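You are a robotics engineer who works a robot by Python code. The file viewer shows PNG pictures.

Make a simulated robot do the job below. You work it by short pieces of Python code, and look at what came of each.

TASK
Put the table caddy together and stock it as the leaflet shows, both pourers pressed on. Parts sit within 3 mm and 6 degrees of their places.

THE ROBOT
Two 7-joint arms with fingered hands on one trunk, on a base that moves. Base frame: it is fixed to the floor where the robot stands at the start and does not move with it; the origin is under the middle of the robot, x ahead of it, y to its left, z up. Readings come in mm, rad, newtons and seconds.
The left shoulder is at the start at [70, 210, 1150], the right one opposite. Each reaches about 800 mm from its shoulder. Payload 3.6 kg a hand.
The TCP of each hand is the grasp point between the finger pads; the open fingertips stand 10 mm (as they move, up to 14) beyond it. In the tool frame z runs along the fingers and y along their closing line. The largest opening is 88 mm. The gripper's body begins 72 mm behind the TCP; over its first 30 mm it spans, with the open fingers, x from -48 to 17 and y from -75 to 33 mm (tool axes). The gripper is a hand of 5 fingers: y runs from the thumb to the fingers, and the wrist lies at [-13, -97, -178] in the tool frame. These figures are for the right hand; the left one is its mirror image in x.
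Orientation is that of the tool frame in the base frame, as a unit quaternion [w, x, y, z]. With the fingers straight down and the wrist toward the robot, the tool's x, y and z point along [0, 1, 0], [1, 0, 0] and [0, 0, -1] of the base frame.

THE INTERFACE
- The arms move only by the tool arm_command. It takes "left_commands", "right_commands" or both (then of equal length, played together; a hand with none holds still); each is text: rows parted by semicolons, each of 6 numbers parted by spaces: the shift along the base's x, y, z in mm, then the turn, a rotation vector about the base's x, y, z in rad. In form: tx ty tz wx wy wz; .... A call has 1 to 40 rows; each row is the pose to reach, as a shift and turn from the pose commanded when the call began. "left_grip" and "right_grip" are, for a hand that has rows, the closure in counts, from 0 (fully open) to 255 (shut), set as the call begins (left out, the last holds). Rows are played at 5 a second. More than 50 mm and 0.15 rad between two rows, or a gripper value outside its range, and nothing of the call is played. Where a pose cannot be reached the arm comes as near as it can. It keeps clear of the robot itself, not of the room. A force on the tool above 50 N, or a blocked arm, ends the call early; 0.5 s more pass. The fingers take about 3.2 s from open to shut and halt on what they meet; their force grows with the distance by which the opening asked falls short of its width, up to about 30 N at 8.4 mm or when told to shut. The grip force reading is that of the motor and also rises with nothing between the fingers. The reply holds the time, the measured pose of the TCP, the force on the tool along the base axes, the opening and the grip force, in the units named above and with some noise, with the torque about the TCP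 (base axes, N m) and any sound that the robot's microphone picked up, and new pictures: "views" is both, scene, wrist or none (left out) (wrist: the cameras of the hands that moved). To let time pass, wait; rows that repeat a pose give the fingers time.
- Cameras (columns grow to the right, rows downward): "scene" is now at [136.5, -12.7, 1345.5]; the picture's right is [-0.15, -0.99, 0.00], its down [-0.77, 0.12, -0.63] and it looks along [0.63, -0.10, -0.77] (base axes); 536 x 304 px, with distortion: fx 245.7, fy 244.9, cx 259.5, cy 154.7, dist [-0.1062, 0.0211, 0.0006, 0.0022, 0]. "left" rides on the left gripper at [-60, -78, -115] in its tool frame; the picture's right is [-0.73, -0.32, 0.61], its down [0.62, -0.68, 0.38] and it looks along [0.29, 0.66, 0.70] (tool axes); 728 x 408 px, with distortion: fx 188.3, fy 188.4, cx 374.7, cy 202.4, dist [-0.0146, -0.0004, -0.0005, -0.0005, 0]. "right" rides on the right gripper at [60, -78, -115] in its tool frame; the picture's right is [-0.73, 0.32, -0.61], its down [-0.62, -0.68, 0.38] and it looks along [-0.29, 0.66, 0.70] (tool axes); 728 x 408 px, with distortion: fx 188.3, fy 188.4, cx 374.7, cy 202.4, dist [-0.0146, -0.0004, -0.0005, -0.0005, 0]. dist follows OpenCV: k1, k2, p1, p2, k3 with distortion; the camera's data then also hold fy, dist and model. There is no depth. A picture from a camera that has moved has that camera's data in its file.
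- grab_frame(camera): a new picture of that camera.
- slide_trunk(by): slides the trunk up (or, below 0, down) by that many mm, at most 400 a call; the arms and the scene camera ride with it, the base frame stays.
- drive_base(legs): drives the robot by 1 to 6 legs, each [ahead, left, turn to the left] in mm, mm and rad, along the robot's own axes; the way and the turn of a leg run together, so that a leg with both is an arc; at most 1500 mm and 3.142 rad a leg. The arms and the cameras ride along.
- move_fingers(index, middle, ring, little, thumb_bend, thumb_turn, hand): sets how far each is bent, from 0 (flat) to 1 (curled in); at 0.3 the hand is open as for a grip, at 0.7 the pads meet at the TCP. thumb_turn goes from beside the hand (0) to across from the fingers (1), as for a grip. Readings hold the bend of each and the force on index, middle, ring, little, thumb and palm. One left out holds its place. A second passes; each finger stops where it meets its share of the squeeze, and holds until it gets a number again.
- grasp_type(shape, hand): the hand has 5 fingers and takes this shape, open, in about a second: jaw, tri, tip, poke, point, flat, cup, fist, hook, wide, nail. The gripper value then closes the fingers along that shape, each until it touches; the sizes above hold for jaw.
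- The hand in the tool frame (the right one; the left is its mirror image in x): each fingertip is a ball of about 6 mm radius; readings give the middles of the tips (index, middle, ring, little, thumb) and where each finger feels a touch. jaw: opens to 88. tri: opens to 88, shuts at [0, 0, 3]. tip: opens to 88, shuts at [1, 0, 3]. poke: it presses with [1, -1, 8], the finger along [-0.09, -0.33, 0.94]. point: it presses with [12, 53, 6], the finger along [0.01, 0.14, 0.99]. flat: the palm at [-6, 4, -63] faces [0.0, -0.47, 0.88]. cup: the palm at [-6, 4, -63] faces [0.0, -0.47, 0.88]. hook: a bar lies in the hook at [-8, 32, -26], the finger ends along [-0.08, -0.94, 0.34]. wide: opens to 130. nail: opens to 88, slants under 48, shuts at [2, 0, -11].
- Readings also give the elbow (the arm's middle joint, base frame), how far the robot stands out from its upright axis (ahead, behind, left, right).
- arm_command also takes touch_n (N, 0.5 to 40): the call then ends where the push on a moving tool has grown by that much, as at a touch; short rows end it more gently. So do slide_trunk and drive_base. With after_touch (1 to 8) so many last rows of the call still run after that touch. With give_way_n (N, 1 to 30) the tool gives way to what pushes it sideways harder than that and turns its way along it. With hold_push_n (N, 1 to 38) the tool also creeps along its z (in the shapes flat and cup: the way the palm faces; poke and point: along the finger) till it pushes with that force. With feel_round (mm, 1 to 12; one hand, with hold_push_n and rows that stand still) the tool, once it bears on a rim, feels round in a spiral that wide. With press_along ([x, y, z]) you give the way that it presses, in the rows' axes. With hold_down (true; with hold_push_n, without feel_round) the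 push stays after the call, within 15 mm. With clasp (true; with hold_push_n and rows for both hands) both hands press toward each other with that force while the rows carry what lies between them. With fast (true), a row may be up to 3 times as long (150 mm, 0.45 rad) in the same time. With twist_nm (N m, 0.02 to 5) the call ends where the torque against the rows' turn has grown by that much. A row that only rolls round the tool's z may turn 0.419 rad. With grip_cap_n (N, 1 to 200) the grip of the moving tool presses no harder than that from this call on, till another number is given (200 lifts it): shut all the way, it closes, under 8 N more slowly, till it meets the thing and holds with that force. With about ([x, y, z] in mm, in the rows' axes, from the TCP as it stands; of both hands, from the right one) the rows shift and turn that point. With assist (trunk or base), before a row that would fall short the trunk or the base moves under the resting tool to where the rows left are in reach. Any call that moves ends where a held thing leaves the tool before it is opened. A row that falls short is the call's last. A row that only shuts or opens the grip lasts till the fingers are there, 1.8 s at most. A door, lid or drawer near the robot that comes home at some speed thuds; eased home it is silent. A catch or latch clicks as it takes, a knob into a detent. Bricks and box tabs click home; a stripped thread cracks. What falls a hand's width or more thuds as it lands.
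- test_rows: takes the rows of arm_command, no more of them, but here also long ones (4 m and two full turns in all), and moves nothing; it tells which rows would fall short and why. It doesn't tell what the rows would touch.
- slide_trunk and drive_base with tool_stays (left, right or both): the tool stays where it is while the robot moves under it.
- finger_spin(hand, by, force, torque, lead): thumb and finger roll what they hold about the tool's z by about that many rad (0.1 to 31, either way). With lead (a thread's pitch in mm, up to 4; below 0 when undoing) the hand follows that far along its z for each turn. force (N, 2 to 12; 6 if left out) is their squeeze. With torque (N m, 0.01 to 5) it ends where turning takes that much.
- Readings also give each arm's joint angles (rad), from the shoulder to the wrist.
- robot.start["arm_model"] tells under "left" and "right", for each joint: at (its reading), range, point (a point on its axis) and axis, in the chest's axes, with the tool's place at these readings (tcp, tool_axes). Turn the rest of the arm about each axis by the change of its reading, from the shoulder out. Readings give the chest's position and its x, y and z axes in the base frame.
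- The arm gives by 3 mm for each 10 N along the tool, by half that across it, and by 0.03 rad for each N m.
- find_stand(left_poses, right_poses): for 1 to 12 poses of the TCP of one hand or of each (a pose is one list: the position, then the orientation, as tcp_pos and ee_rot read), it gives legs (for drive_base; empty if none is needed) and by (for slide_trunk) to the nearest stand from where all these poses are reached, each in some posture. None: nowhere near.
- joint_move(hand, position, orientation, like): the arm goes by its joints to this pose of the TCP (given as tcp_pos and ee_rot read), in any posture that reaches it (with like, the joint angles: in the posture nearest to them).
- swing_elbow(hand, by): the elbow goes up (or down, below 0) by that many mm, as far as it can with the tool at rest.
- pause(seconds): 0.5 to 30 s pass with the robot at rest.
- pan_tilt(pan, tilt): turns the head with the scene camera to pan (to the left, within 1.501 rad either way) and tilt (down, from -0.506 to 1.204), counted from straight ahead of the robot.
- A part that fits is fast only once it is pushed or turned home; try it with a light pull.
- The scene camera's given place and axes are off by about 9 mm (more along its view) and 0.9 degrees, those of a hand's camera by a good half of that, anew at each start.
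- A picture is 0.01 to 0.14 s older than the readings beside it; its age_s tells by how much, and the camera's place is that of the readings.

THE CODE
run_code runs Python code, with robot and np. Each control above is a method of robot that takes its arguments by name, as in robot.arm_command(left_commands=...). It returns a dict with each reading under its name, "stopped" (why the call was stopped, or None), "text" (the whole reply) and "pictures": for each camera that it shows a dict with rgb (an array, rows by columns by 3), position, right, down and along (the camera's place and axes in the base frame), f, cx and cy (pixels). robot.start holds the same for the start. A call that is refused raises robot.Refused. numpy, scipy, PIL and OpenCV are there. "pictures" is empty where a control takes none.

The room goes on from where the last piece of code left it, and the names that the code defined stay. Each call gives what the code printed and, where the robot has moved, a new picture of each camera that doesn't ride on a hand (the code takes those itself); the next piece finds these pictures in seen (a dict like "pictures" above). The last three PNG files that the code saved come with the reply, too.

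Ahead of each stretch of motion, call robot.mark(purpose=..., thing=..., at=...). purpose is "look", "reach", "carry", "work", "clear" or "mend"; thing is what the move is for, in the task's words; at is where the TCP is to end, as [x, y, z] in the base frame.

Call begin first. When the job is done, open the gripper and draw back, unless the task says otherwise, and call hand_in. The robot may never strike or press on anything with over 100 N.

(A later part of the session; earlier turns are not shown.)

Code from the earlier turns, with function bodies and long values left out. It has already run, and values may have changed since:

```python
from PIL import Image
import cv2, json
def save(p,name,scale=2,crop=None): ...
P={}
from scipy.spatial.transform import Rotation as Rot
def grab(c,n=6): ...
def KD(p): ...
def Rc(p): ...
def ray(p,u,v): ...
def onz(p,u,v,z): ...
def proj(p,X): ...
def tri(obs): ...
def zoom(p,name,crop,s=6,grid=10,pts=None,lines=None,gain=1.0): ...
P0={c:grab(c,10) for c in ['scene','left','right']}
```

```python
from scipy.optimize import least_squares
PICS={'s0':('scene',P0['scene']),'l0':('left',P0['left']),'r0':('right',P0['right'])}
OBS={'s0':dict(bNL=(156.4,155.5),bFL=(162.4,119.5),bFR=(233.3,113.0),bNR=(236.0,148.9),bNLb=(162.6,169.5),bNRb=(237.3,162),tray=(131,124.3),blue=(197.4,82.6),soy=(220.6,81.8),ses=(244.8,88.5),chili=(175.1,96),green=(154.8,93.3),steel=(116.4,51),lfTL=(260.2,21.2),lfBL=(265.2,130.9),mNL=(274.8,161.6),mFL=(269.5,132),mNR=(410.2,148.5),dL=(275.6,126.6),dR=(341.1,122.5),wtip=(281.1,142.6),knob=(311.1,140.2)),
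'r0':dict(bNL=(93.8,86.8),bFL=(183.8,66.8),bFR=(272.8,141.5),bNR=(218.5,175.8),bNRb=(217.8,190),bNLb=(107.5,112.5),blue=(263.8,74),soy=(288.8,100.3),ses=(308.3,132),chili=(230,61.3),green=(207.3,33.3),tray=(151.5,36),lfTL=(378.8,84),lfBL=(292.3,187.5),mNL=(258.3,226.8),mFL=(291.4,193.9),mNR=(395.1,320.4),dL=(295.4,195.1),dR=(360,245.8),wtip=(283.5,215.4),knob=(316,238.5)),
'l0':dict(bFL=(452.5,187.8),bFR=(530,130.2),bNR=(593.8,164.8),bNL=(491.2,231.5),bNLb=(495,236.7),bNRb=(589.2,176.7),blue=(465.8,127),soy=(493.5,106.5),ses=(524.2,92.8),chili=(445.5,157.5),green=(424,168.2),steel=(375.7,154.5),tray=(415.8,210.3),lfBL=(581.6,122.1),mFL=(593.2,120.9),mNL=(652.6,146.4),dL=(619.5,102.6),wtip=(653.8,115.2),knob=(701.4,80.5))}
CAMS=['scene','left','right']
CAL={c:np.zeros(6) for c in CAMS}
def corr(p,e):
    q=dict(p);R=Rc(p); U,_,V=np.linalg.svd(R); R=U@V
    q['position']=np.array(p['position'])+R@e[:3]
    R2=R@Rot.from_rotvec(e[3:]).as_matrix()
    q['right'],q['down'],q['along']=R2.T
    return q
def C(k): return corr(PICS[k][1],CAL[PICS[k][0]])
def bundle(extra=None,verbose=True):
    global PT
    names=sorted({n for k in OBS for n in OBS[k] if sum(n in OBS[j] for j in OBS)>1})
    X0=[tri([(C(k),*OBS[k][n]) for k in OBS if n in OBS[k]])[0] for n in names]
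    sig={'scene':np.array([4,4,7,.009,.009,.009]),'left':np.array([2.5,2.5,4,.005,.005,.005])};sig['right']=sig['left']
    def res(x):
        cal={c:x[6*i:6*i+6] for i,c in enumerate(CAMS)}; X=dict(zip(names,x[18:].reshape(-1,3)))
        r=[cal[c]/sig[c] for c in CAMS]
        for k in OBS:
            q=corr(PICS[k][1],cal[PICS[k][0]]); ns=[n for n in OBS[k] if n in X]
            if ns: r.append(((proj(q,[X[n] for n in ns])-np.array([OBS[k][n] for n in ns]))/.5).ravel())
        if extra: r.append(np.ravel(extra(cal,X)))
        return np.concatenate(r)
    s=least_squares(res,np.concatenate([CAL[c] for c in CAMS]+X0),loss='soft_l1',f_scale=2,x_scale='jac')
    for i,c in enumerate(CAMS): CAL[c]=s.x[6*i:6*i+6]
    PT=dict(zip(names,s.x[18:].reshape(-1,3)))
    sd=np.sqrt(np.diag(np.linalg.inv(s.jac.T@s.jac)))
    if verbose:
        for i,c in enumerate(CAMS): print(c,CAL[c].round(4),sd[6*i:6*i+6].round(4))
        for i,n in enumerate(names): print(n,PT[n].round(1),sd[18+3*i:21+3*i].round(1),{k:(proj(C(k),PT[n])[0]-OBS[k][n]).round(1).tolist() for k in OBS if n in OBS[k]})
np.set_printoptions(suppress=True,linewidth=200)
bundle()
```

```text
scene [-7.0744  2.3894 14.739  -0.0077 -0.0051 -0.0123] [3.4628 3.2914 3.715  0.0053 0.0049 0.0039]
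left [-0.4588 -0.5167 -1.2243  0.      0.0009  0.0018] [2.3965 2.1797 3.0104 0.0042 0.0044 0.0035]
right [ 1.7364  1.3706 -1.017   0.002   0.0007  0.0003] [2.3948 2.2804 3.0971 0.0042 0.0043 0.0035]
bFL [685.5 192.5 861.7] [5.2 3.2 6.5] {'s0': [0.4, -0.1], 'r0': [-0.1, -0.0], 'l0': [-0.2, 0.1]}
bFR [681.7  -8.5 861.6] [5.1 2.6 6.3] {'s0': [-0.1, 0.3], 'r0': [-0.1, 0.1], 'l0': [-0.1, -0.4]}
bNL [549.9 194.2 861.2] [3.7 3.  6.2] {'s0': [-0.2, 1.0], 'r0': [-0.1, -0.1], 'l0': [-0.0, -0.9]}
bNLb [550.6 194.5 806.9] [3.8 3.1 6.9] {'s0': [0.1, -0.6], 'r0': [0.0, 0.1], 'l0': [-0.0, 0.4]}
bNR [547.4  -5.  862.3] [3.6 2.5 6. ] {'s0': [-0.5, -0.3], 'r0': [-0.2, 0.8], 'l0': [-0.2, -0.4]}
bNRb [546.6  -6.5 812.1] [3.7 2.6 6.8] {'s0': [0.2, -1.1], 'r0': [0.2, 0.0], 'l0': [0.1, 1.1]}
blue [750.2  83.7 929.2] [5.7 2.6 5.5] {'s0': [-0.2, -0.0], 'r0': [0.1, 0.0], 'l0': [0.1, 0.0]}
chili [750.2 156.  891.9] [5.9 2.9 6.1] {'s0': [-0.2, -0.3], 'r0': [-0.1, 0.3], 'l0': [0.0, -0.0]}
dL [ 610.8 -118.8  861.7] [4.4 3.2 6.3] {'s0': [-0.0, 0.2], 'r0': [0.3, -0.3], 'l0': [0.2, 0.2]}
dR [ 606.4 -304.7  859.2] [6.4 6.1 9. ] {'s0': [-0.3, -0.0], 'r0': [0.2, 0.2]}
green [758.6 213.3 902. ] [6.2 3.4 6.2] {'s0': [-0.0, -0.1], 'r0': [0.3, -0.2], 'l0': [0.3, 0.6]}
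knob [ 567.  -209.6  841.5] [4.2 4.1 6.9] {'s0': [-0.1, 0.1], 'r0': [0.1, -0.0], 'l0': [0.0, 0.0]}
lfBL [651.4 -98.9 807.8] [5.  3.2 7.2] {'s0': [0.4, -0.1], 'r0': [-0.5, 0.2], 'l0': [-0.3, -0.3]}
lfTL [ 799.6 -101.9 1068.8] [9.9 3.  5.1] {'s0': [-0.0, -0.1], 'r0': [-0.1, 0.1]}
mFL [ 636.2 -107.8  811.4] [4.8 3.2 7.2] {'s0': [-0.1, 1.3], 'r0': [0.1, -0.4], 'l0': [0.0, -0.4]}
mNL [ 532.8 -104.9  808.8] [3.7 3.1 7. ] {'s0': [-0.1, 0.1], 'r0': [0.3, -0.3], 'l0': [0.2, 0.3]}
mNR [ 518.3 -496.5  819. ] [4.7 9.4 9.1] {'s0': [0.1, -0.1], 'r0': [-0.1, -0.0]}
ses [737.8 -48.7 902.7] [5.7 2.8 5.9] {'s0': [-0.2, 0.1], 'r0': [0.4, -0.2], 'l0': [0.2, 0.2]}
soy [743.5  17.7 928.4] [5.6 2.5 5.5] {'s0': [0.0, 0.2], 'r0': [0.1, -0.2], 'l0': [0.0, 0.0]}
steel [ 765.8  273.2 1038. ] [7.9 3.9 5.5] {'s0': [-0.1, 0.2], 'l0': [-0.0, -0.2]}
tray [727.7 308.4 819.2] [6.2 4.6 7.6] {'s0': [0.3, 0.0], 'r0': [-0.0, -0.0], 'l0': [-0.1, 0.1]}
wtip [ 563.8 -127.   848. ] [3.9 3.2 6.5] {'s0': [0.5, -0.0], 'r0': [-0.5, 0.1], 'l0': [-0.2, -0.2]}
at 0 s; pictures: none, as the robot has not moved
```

```python
s0=C('s0')
for n,(X,Y) in dict(c1L=(771,774),c1R=(1041,762),c2L=(818,856),c2R=(1102,843)).items():
    print(n,onz(s0,250+(X+.5)/7-.5,10+(Y+.5)/7-.5,860).round(1))
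print('rtip',onz(s0,341.8,137.1,848))
print('edge',onz(s0,27,190,808),onz(s0,416,153,808))
for z in (100,200,300): print('base',onz(C('l0'),597,352,z),onz(C('r0'),176,365,z),onz(C('r0'),80,320,z))
AM=robot.start['arm_model']
def fk(h,q):
    m=AM[h]; R=np.eye(3); t=np.zeros(3); pts=[]
    for i in range(7):
        p=np.array(m['point'][i]); a=np.array(m['axis'][i]); pts.append(R@p+t)
        Ri=cv2.Rodrigues(a/np.linalg.norm(a)*(q[i]-m['at'][i]))[0]
        t=R@(p-Ri@p)+t; R=R@Ri
    return R@np.array(m['tcp'])+t, R@np.array(m['tool_axes']).T, np.array(pts)
RD=np.array([[0,1,0],[1,0,0],[0,0,-1.]]).T
def ori(yaw=0,ty=0,tx=0):
    return Rot.from_euler('z',yaw,degrees=True).as_matrix()@RD@Rot.from_euler('y',ty,degrees=True).as_matrix()@Rot.from_euler('x',tx,degrees=True).as_matrix()
def ik(h,pos,R,chest,q0=None):
    m=AM[h]; rg=np.array(m['range']); q0=np.array(m['at'] if q0 is None else q0); mid=rg.mean(1); half=(rg[:,1]-rg[:,0])/2
    def f(q):
        p,Rq,_=fk(h,q); return np.concatenate([p+chest-pos,200*cv2.Rodrigues(Rq@R.T)[0].ravel(),1.0*((q-mid)/half)**3])
    s=least_squares(f,np.clip(q0,rg[:,0]+.01,rg[:,1]-.01),bounds=(rg[:,0],rg[:,1]),max_nfev=60)
    return s.x,np.linalg.norm(s.fun[:6]),np.min(half-np.abs(s.x-mid))
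poses=[('right',(608,-212,848),ori()),('right',(616,94,850),ori()),('right',(616,94,920),ori()),('right',(610,-420,848),ori()),('right',(555,-420,848),ori()),('right',(616,125,850),ori(90)),('right',(616,62,920),ori(90)),
('left',(766,273,1010),ori()),('left',(648,30,1100),ori()),('left',(745,17,890),ori()),('left',(745,17,890),ori(-45)),('left',(560,-290,825),ori(-45)),('left',(560,-290,825),ori(0)),('left',(648,94,930),ori()),('right',(738,-49,885),ori(30))]
for ch in [(0,0,1150),(150,0,1150),(150,-60,1150),(150,-60,1080),(190,-60,1120)]:
    print(ch)
    for h,p,R in poses:
        q,e,mg=ik(h,np.array(p),R,np.array(ch)); print('  ',h,p,q.round(2),round(e,1),round(mg,2),(fk(h,q)[2][3]+ch).round())
```

```text
-482.9  860. ]
c2L [ 561.2 -362.6  860. ]
c2R [ 553.6 -484.5  860. ]
rtip [ 561.54143169 -294.10706426  848.        ]
edge [528.0130399  567.41861512 808.        ] [ 507.77924647 -515.18113798  808.        ]
base [210.06168513 162.86333604 100.        ] [ 193.84943787 -173.31695294  100.        ] [207.11698199 150.93370478 100.        ]
base [227.37964048 167.6948717  200.        ] [ 211.42923176 -169.91621647  200.        ] [223.52477199 125.6913835  200.        ]
base [244.69759583 172.52640737 300.        ] [ 229.00902565 -166.51547999  300.        ] [239.93256199 100.44906221 300.        ]
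(0, 0, 1150)
   right (608, -212, 848) [ 1.34  0.8  -1.64  1.59  0.84 -0.95  1.06] 0.0 0.46 [ 296. -410. 1096.]
   right (616, 94, 850) [ 1.42 -0.08 -1.79  1.01  0.9  -1.1   1.35] 0.0 0.32 [ 367. -158. 1100.]
   right (616, 94, 920) [ 1.64 -0.06 -1.88  1.1   1.13 -1.11  1.36] 0.0 0.3 [ 372. -163. 1163.]
   right (610, -420, 848) [ 1.23  1.07 -1.47  1.29  1.27 -0.71  0.33] 0.0 0.7 [ 231. -466. 1096.]
   right (555, -420, 848) [ 1.46  1.24 -1.83  1.56  1.2  -0.62  0.54] 0.0 0.74 [ 191. -492. 1129.]
   right (616, 125, 850) [ 1.36 -0.3  -1.72  0.2   2.24 -1.05 -1.29] 15.2 0.1 [ 345.  -92. 1088.]
   right (616, 62, 920) [ 1.45 -0.03 -1.48  0.57  1.99 -1.19 -1.1 ] 0.0 0.23 [ 372. -174. 1116.]
   left (766, 273, 1010) [-1.15  2.57  0.8   1.09  1.8  -0.56  0.52] 54.3 0.0 [ 321.  360. 1242.]
   left (648, 30, 1100) [-1.15  2.57  1.33  1.63  1.3  -1.    1.17] 70.5 0.0 [ 319.  353. 1255.]
   left (745, 17, 890) [-1.15  2.57  0.83  1.65  0.95 -0.45  1.57] 177.3 0.0 [ 321.  359. 1242.]
   left (745, 17, 890) [-1.15  2.57  0.79  1.58  1.59 -0.16  0.35] 170.9 0.0 [ 321.  360. 1241.]
   left (560, -290, 825) [-1.15  2.57  0.93  2.07  0.53 -0.28  1.57] 325.7 0.0 [ 321.  358. 1245.]
   left (560, -290, 825) [-1.15  2.57  0.96  2.1   0.72 -0.52  2.02] 343.6 0.0 [ 321.  357. 1246.]
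   left (648, 94, 930) [-1.15  2.57  0.87  1.69  1.11 -0.66  1.42] 61.8 0.0 [ 321.  359. 1243.]
   right (738, -49, 885) [ 1.42 -0.07 -1.58  0.2   1.74 -0.79 -0.34] 5.4 0.16 [ 368. -159. 1105.]
(150, 0, 1150)
   right (608, -212, 848) [ 1.29  1.11 -1.72  2.22  0.58 -1.14  1.38] 0.0 0.27 [ 374. -472. 1102.]
   right (616, 94, 850) [ 1.73 -0.06 -2.12  1.71  0.97 -1.19  2.03] 0.0 0.22 [ 521. -167. 1183.]
   right (616, 94, 920) [ 1.95 -0.06 -2.1   1.77  1.18 -1.15  1.99] 0.0 0.27 [ 506. -168. 1250.]
   right (610, -420, 848) [ 1.05  1.53 -1.44  1.92  0.99 -0.65  0.68] 0.0 0.59 [ 254. -516. 1134.]
   right (555, -420, 848) [ 0.87  1.7  -1.36  2.09  0.88 -0.57  0.8 ] 0.0 0.42 [ 213. -518. 1162.]
   right (616, 125, 850) [ 1.29  0.18 -1.59  1.42  1.56 -0.86 -0.42] 0.0 0.56 [ 513. -238. 1066.]
   right (616, 62, 920) [ 1.46  0.4  -1.6   1.64  1.71 -0.91 -0.41] 0.0 0.51 [ 510. -302. 1118.]
   left (766, 273, 1010) [-0.93  2.38  0.72  1.6   1.54 -0.72  0.84] 0.0 0.19 [ 418.  409. 1274.]
   left (648, 30, 1100) [-1.15  2.57  1.5   1.98  1.31 -1.4   1.44] 20.5 0.0 [ 468.  353. 1260.]
   left (745, 17, 890) [-1.15  2.57  0.86  1.9   0.91 -0.67  1.71] 100.0 0.0 [ 471.  359. 1243.]
   left (745, 17, 890) [-1.15  2.57  0.8   1.8   1.25 -0.26  0.74] 81.7 0.0 [ 471.  360. 1242.]
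   left (560, -290, 825) [-1.15  2.57  0.95  2.28  0.5  -0.37  1.68] 297.7 0.0 [ 471.  357. 1245.]
   left (560, -290, 825) [-1.15  2.57  0.98  2.31  0.72 -0.61  2.12] 321.0 0.0 [ 471.  357. 1246.]
   left (648, 94, 930) [-1.15  2.57  0.94  2.09  0.96 -1.05  1.75] 3.3 0.0 [ 471.  357. 1245.]
   right (738, -49, 885) [ 1.53  0.53 -1.8   1.58  1.1  -0.8   0.76] 0.0 0.61 [ 496. -340. 1134.]
(150, -60, 1150)
   right (608, -212, 848) [ 1.51  0.87 -1.96  2.2   0.58 -1.21  1.63] 0.0 0.21 [ 434. -489. 1126.]
   right (616, 94, 850) [ 1.66 -0.22 -2.06  1.49  1.02 -1.23  1.94] 0.0 0.18 [ 511. -178. 1162.]
   right (616, 94, 920) [ 1.89 -0.22 -2.04  1.56  1.23 -1.19  1.92] 0.0 0.18 [ 500. -179. 1231.]
   right (610, -420, 848) [ 1.11  1.46 -1.51  2.05  0.8  -0.78  0.93] 0.0 0.46 [ 275. -572. 1124.]
   right (555, -420, 848) [ 0.68  1.61 -1.17  2.23  0.68 -0.74  1.05] 0.0 0.28 [ 235. -578. 1147.]
   right (616, 125, 850) [ 1.27 -0.01 -1.56  1.23  1.54 -0.88 -0.42] 0.0 0.39 [ 511. -238. 1061.]
   right (616, 62, 920) [ 1.47  0.21 -1.61  1.5   1.69 -0.89 -0.36] 0.0 0.52 [ 522. -307. 1119.]
   left (766, 273, 1010) [-0.89  2.3   0.63  1.52  1.68 -0.66  0.62] 0.0 0.27 [ 400.  367. 1270.]
   left (648, 30, 1100) [-0.77  2.57  1.05  2.    1.51 -1.12  1.4 ] 0.0 0.0 [ 416.  296. 1335.]
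   left (745, 17, 890) [-1.15  2.57  0.81  1.85  0.94 -0.68  1.65] 62.2 0.0 [ 471.  300. 1242.]
   left (745, 17, 890) [-1.15  2.57  0.74  1.72  1.57 -0.25  0.4 ] 46.5 0.0 [ 471.  301. 1240.]
   left (560, -290, 825) [-1.15  2.57  0.9   2.28  0.5  -0.38  1.65] 248.0 0.0 [ 471.  298. 1244.]
   left (560, -290, 825) [-1.15  2.57  0.94  2.31  0.72 -0.65  2.11] 272.8 0.0 [ 471.  297. 1245.]
   left (648, 94, 930) [-1.01  2.46  0.74  2.14  0.94 -0.91  1.71] 0.0 0.1 [ 442.  327. 1266.]
   right (738, -49, 885) [ 1.52  0.36 -1.78  1.49  1.07 -0.85  0.84] 0.0 0.57 [ 514. -353. 1130.]
(150, -60, 1080)
   right (608, -212, 848) [ 1.83  0.87 -2.07  2.28  0.82 -1.19  1.63] 0.0 0.22 [ 431. -489. 1122.]
   right (616, 94, 850) [ 1.89 -0.22 -2.04  1.56  1.23 -1.19  1.92] 0.0 0.18 [ 500. -179. 1161.]
   right (616, 94, 920) [ 2.09 -0.2  -2.01  1.57  1.44 -1.16  1.83] 0.0 0.2 [ 480. -183. 1217.]
   right (610, -420, 848) [ 1.06  1.52 -1.23  2.13  1.01 -0.94  0.79] 0.0 0.39 [ 261. -575. 1067.]
   right (555, -420, 848) [ 0.6   1.73 -0.88  2.31  0.96 -0.81  0.92] 0.0 0.2 [ 218. -577. 1112.]
   right (616, 125, 850) [ 1.45  0.01 -1.58  1.3   1.67 -0.91 -0.35] 0.0 0.41 [ 522. -244. 1043.]
   right (616, 62, 920) [ 1.63  0.22 -1.59  1.52  1.83 -0.95 -0.34] 0.0 0.47 [ 523. -308. 1098.]
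   left (766, 273, 1010) [-0.8   2.3   0.71  1.47  1.79 -0.83  0.5 ] 0.0 0.26 [ 389.  366. 1218.]
   left (648, 30, 1100) [-0.71  2.57  1.16  1.87  1.67 -1.24  1.24] 0.0 0.0 [ 402.  295. 1280.]
   left (745, 17, 890) [-1.15  2.57  0.99  1.8   1.12 -0.86  1.46] 36.1 0.0 [ 471.  297. 1176.]
   left (745, 17, 890) [-1.15  2.57  0.92  1.63  1.81 -0.48  0.17] 18.1 0.0 [ 471.  298. 1175.]
   left (560, -290, 825) [-1.15  2.57  1.03  2.27  0.69 -0.43  1.51] 216.6 0.0 [ 471.  296. 1177.]
   left (560, -290, 825) [-1.15  2.57  1.07  2.31  0.84 -0.71  2.04] 244.9 0.0 [ 471.  296. 1179.]
   left (648, 94, 930) [-0.84  2.43  0.8   2.14  1.19 -0.94  1.53] 0.0 0.14 [ 414.  335. 1229.]
   right (738, -49, 885) [ 1.71  0.37 -1.82  1.53  1.25 -0.88  0.81] 0.0 0.54 [ 512. -355. 1114.]
(190, -60, 1120)
   right (608, -212, 848) [ 1.7   0.89 -2.1   2.39  0.62 -1.26  1.75] 0.0 0.13 [ 469. -494. 1133.]
   right (616, 94, 850) [ 1.83 -0.26 -2.08  1.65  1.14 -1.23  2.09] 0.0 0.14 [ 541. -167. 1181.]
   right (616, 94, 920) [ 2.05 -0.24 -2.03  1.7   1.35 -1.18  2.02] 0.0 0.16 [ 521. -172. 1245.]
   right (610, -420, 848) [ 0.42  1.62 -0.8   2.22  0.83 -0.79  0.96] 0.0 0.29 [ 278. -578. 1123.]
   right (555, -420, 848) [ 0.6   1.8  -1.11  2.39  0.68 -0.68  1.12] 0.0 0.13 [ 243. -575. 1164.]
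   right (616, 125, 850) [ 1.35  0.04 -1.61  1.46  1.48 -0.86 -0.19] 0.0 0.45 [ 558. -255. 1054.]
   right (616, 62, 920) [ 1.55  0.25 -1.62  1.69  1.65 -0.88 -0.17] 0.0 0.53 [ 562. -319. 1112.]
   left (766, 273, 1010) [-0.71  2.21  0.57  1.7   1.62 -0.75  0.68] 0.0 0.36 [ 403.  387. 1253.]
   left (648, 30, 1100) [-0.6   2.56  1.03  2.09  1.64 -1.13  1.42] 0.0 0.01 [ 422.  299. 1334.]
   left (745, 17, 890) [-1.15  2.57  0.9   1.94  0.99 -0.85  1.64] 34.0 0.0 [ 511.  298. 1214.]
   left (745, 17, 890) [-1.15  2.57  0.83  1.77  1.55 -0.39  0.44] 11.2 0.0 [ 511.  299. 1212.]
   left (560, -290, 825) [-1.15  2.57  0.96  2.34  0.56 -0.43  1.63] 231.4 0.0 [ 511.  297. 1216.]
   left (560, -290, 825) [-1.15  2.57  1.01  2.37  0.77 -0.7   2.12] 259.2 0.0 [ 511.  297. 1217.]
   left (648, 94, 930) [-0.88  2.42  0.73  2.3   0.99 -0.97  1.74] 0.0 0.15 [ 457.  339. 1259.]
   right (738, -49, 885) [ 1.69  0.4  -1.91  1.7   1.08 -0.85  1.03] 0.0 0.56 [ 549. -366. 1146.]
at 0 s; pictures: none, as the robot has not moved
```

```python
robot.mark(purpose="reach",thing="long divider",at=[632,-243,1115])
r=robot.drive_base(legs=[[160,-50,0]])
print(r['text'])
def snap(tag,cams=('scene','left','right'),n=8):
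    for c in cams: PICS[c[0]+tag]=(c,grab(c,n))
snap('1',n=12)
save(PICS['s1'][1],'a.png',3);save(PICS['l1'][1],'b.png',2);save(PICS['r1'][1],'c.png',2)
```

```text
time: 2.2
left_tcp_pos: [653.5, 230.3, 1177.4]
left_ee_rot: [-0.001, 0.706, 0.708, -0.001]
left_wrist_force: [0.5, -0.2, 0.1]
left_torque: [-0.02, 0.02, -0.01]
left_grip_width: 87.5
left_finger_force: 0.0
left_shape: jaw
left_bend: [0.3, 0.3, 0.3, 0.3, 0.3, 0.97]
left_finger forces: [0.0, 0.1, 0.1, 0.1, 0.1, 0.0]
left_fingertips: [[-5.2, 48.0, 2.3], [9.2, 49.6, 2.5], [23.6, 50.2, -0.5], [36.2, 48.6, -15.5], [0.1, -49.6, 0.7]]
left_joint angles: [-0.257, 2.234, 0.579, 1.909, 1.838, -1.054, 0.73]
left_elbow: [302.7, 394.3, 1338.9]
right_tcp_pos: [631.6, -241.3, 1116.2]
right_ee_rot: [0.0, 0.707, 0.707, 0.0]
right_wrist_force: [-0.2, -0.2, 0.2]
right_torque: [0.01, 0.02, -0.01]
right_grip_width: 87.7
right_finger_force: 0.1
right_shape: jaw
right_bend: [0.3, 0.3, 0.3, 0.3, 0.3, 0.97]
right_finger forces: [0.1, 0.1, 0.1, 0.1, 0.1, 0.0]
right_fingertips: [[4.5, 48.6, 2.2], [-8.8, 50.1, 2.8], [-22.5, 50.3, -0.4], [-36.5, 47.8, -15.7], [0.3, -49.9, 0.6]]
right_joint angles: [2.15, 1.016, -1.728, 2.154, 1.422, -1.412, 1.154]
right_elbow: [391.2, -504.8, 1250.6]
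trunk travel left (down, up): [-686.0, 254.0]
robot x, y, heading: [160.6, -53.2, 0.003]
stands out: [558.0, 267.0, 522.0, 521.0]
chest position: [162.1, -49.0, 1149.9]
chest axes: [[1.0, 0.0001, -0.0014], [-0.0001, 1.0, -0.0003], [0.0014, 0.0003, 1.0]]
head pan, tilt: [-0.154, 0.883]
at 2 s; pictures: scene, a.png, b.png, c.png
```

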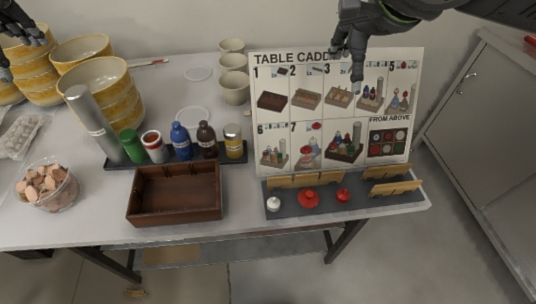

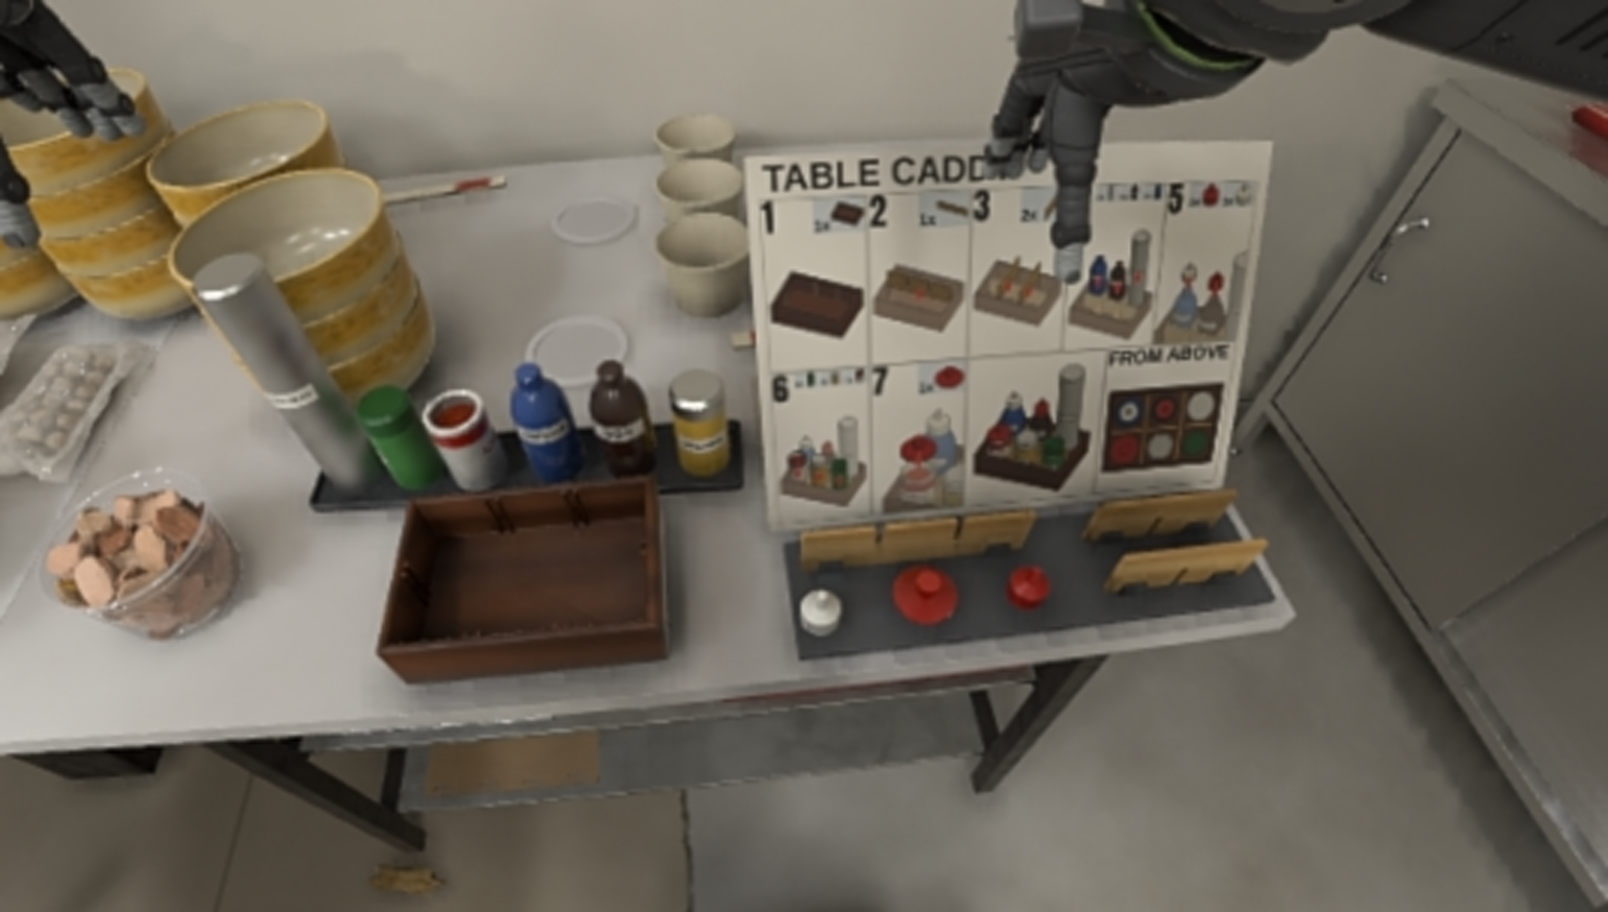

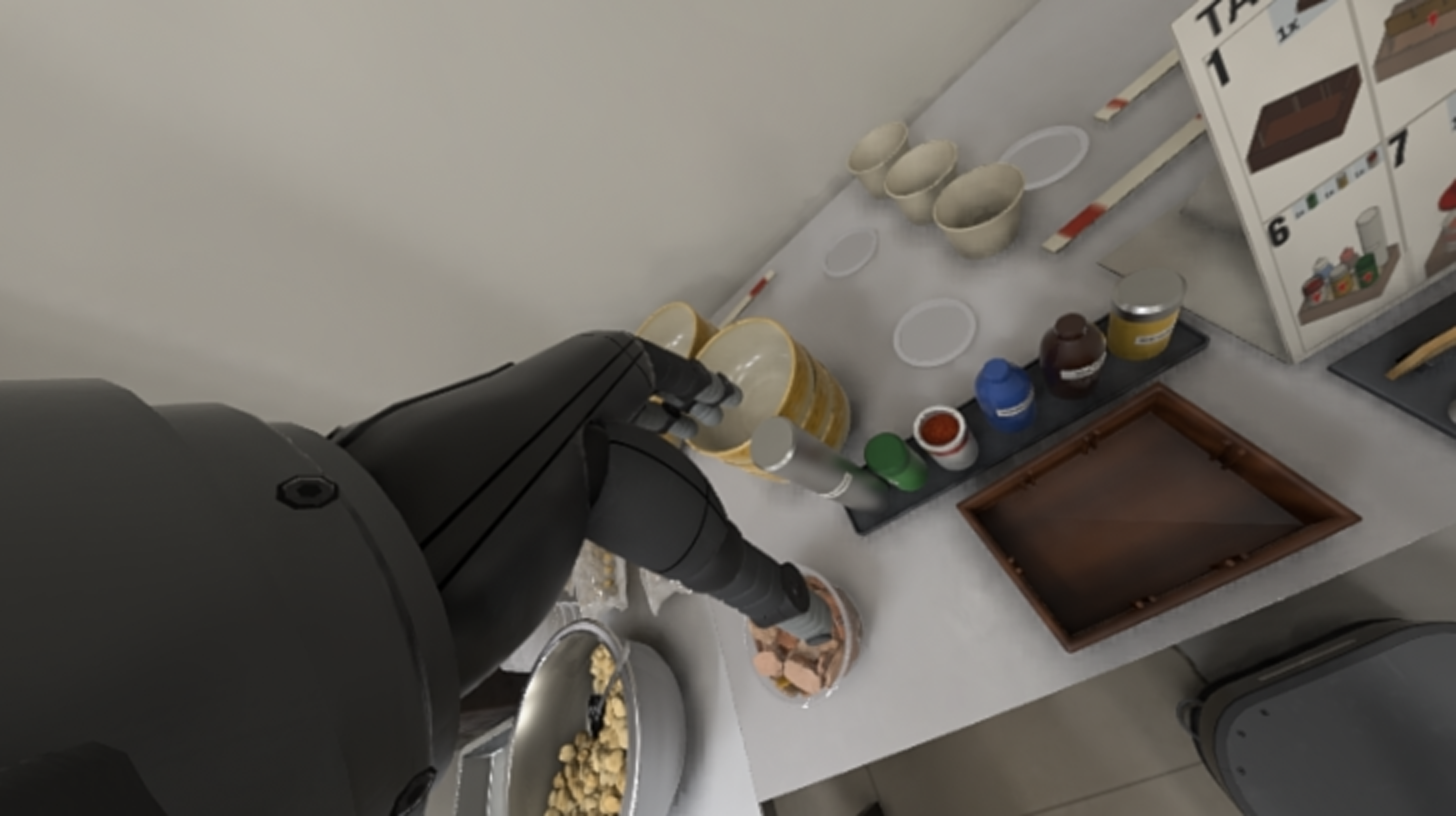

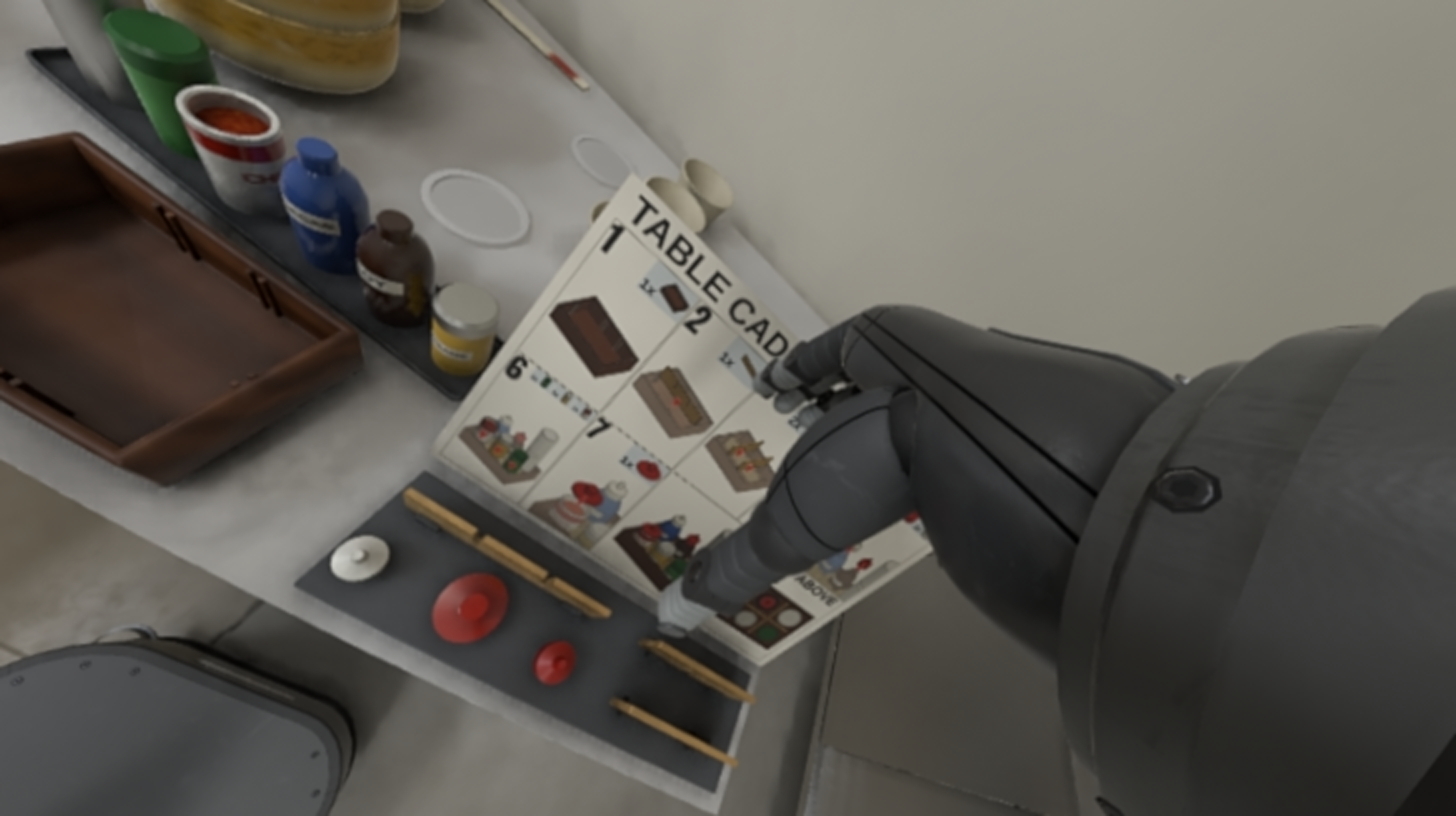

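```python
zoom(C('s1'),'a.png',(240,40,440,225),7)
zoom(C('s1'),'b.png',(50,50,255,230),7)
zoom(C('r1'),'c.png',(140,210,400,408),6)
```

```text
at 2 s; pictures: a.png, b.png, c.png
```

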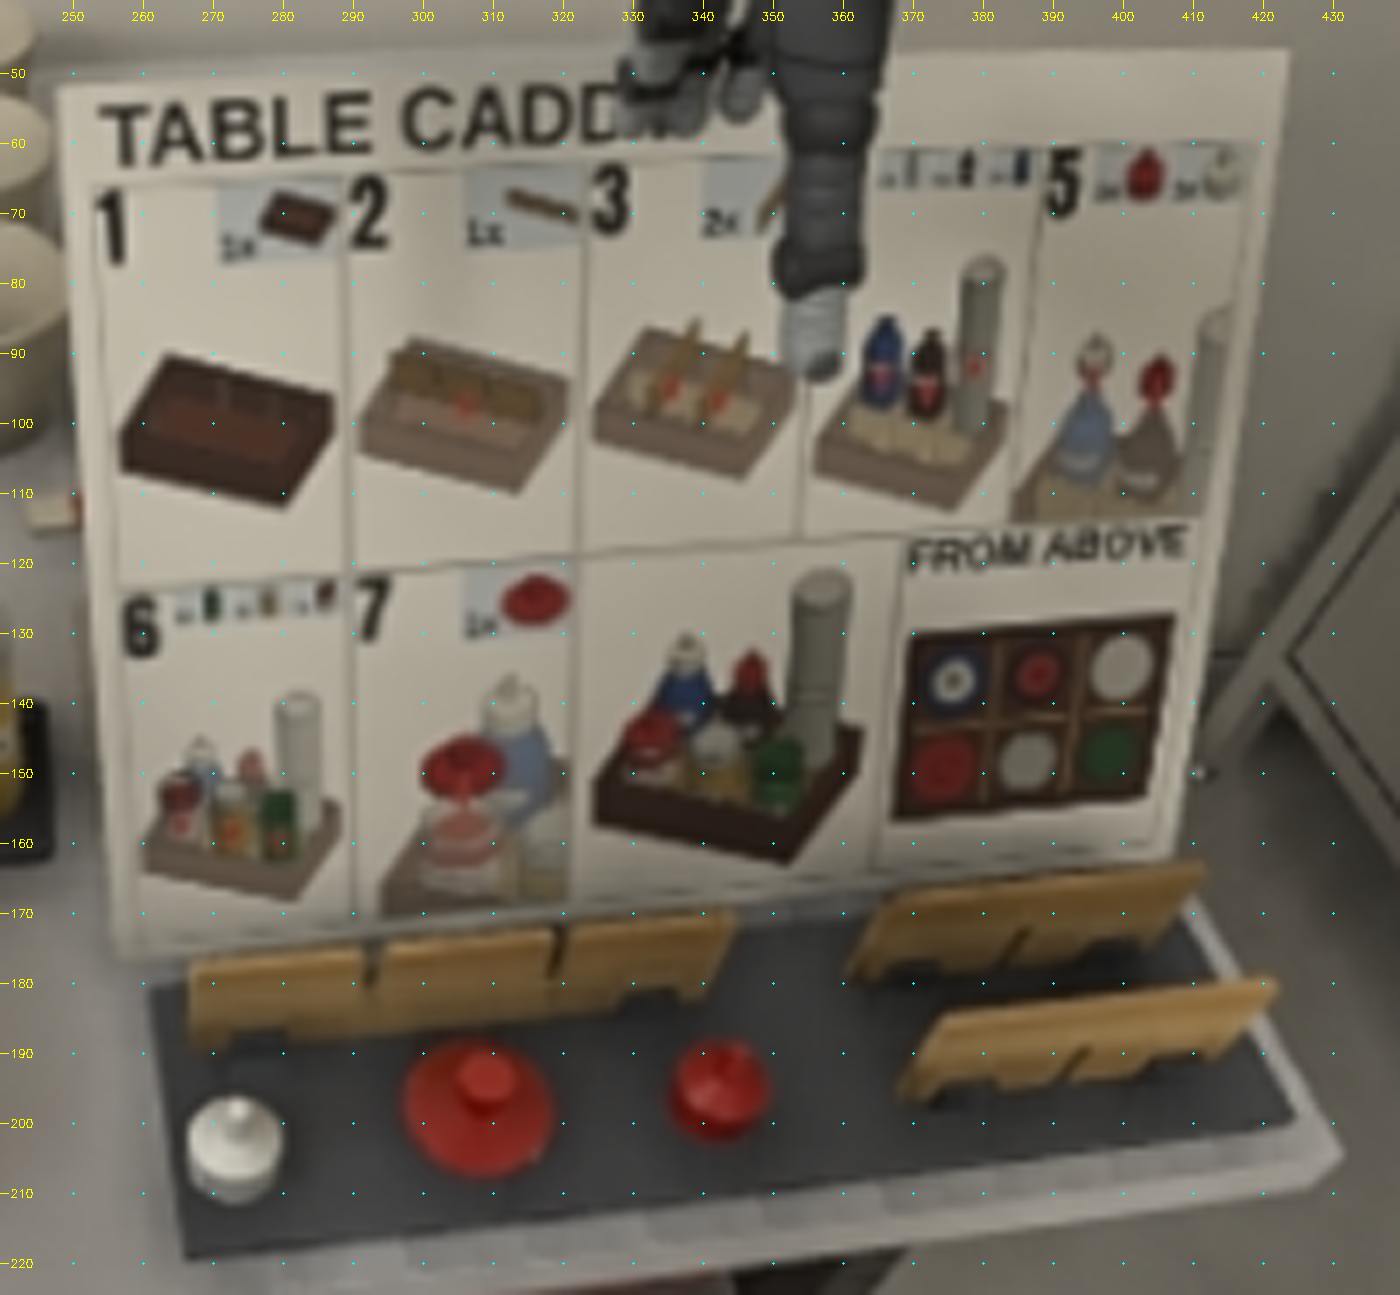

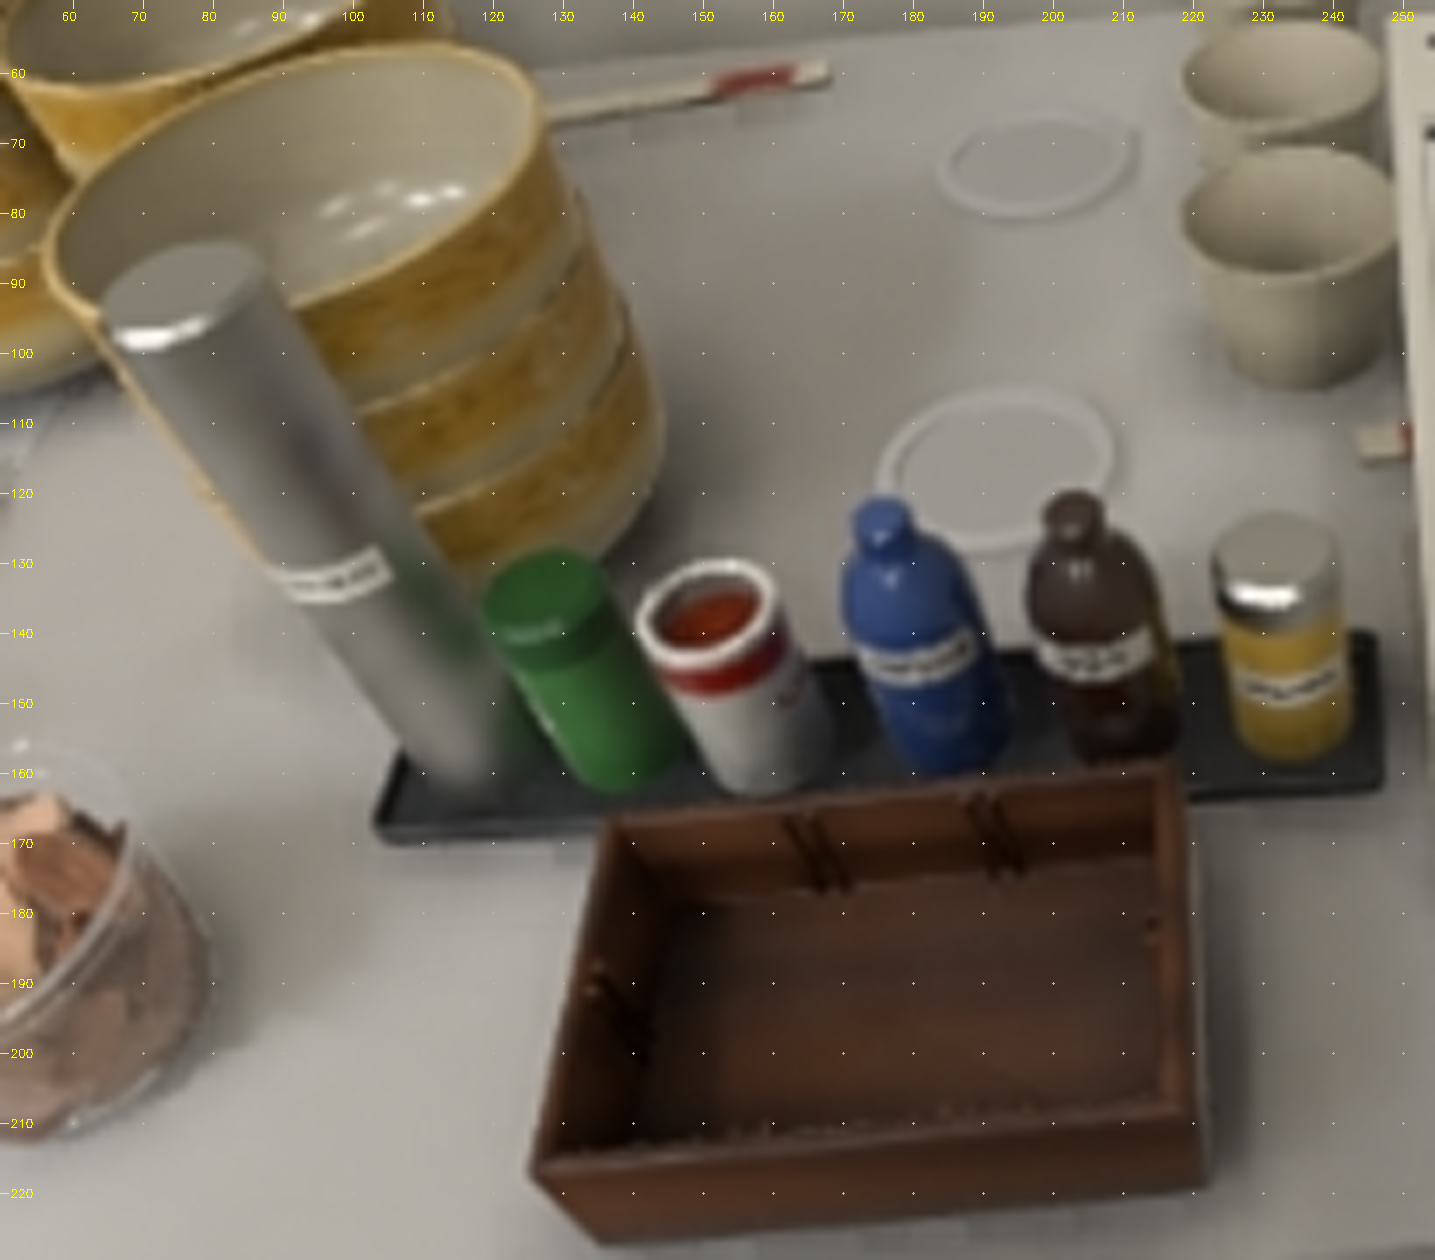

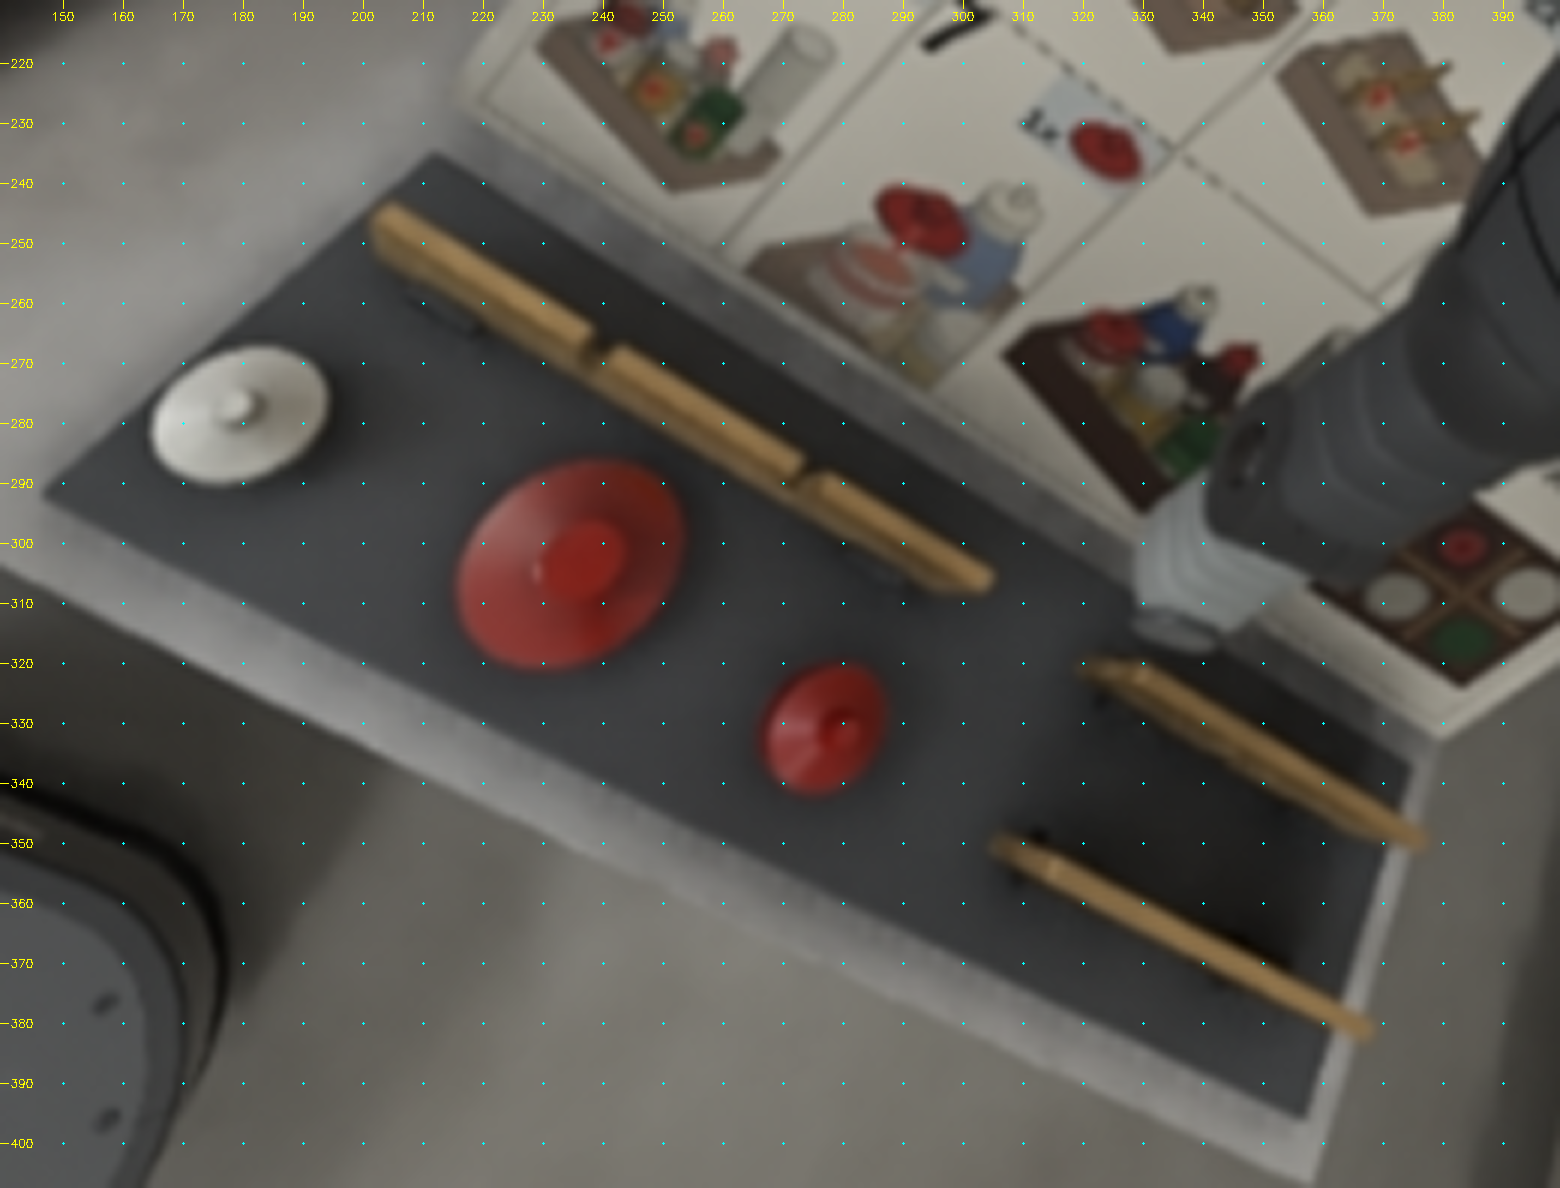

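```python
zoom(C('l1'),'a.png',(470,170,728,335),6,gain=1.4)
zoom(C('l1'),'b.png',(360,110,620,280),6,gain=1.4)
zoom(C('r1'),'c.png',(0,0,330,250),5,gain=1.4)
```

```text
at 2 s; pictures: a.png, b.png, c.png
```

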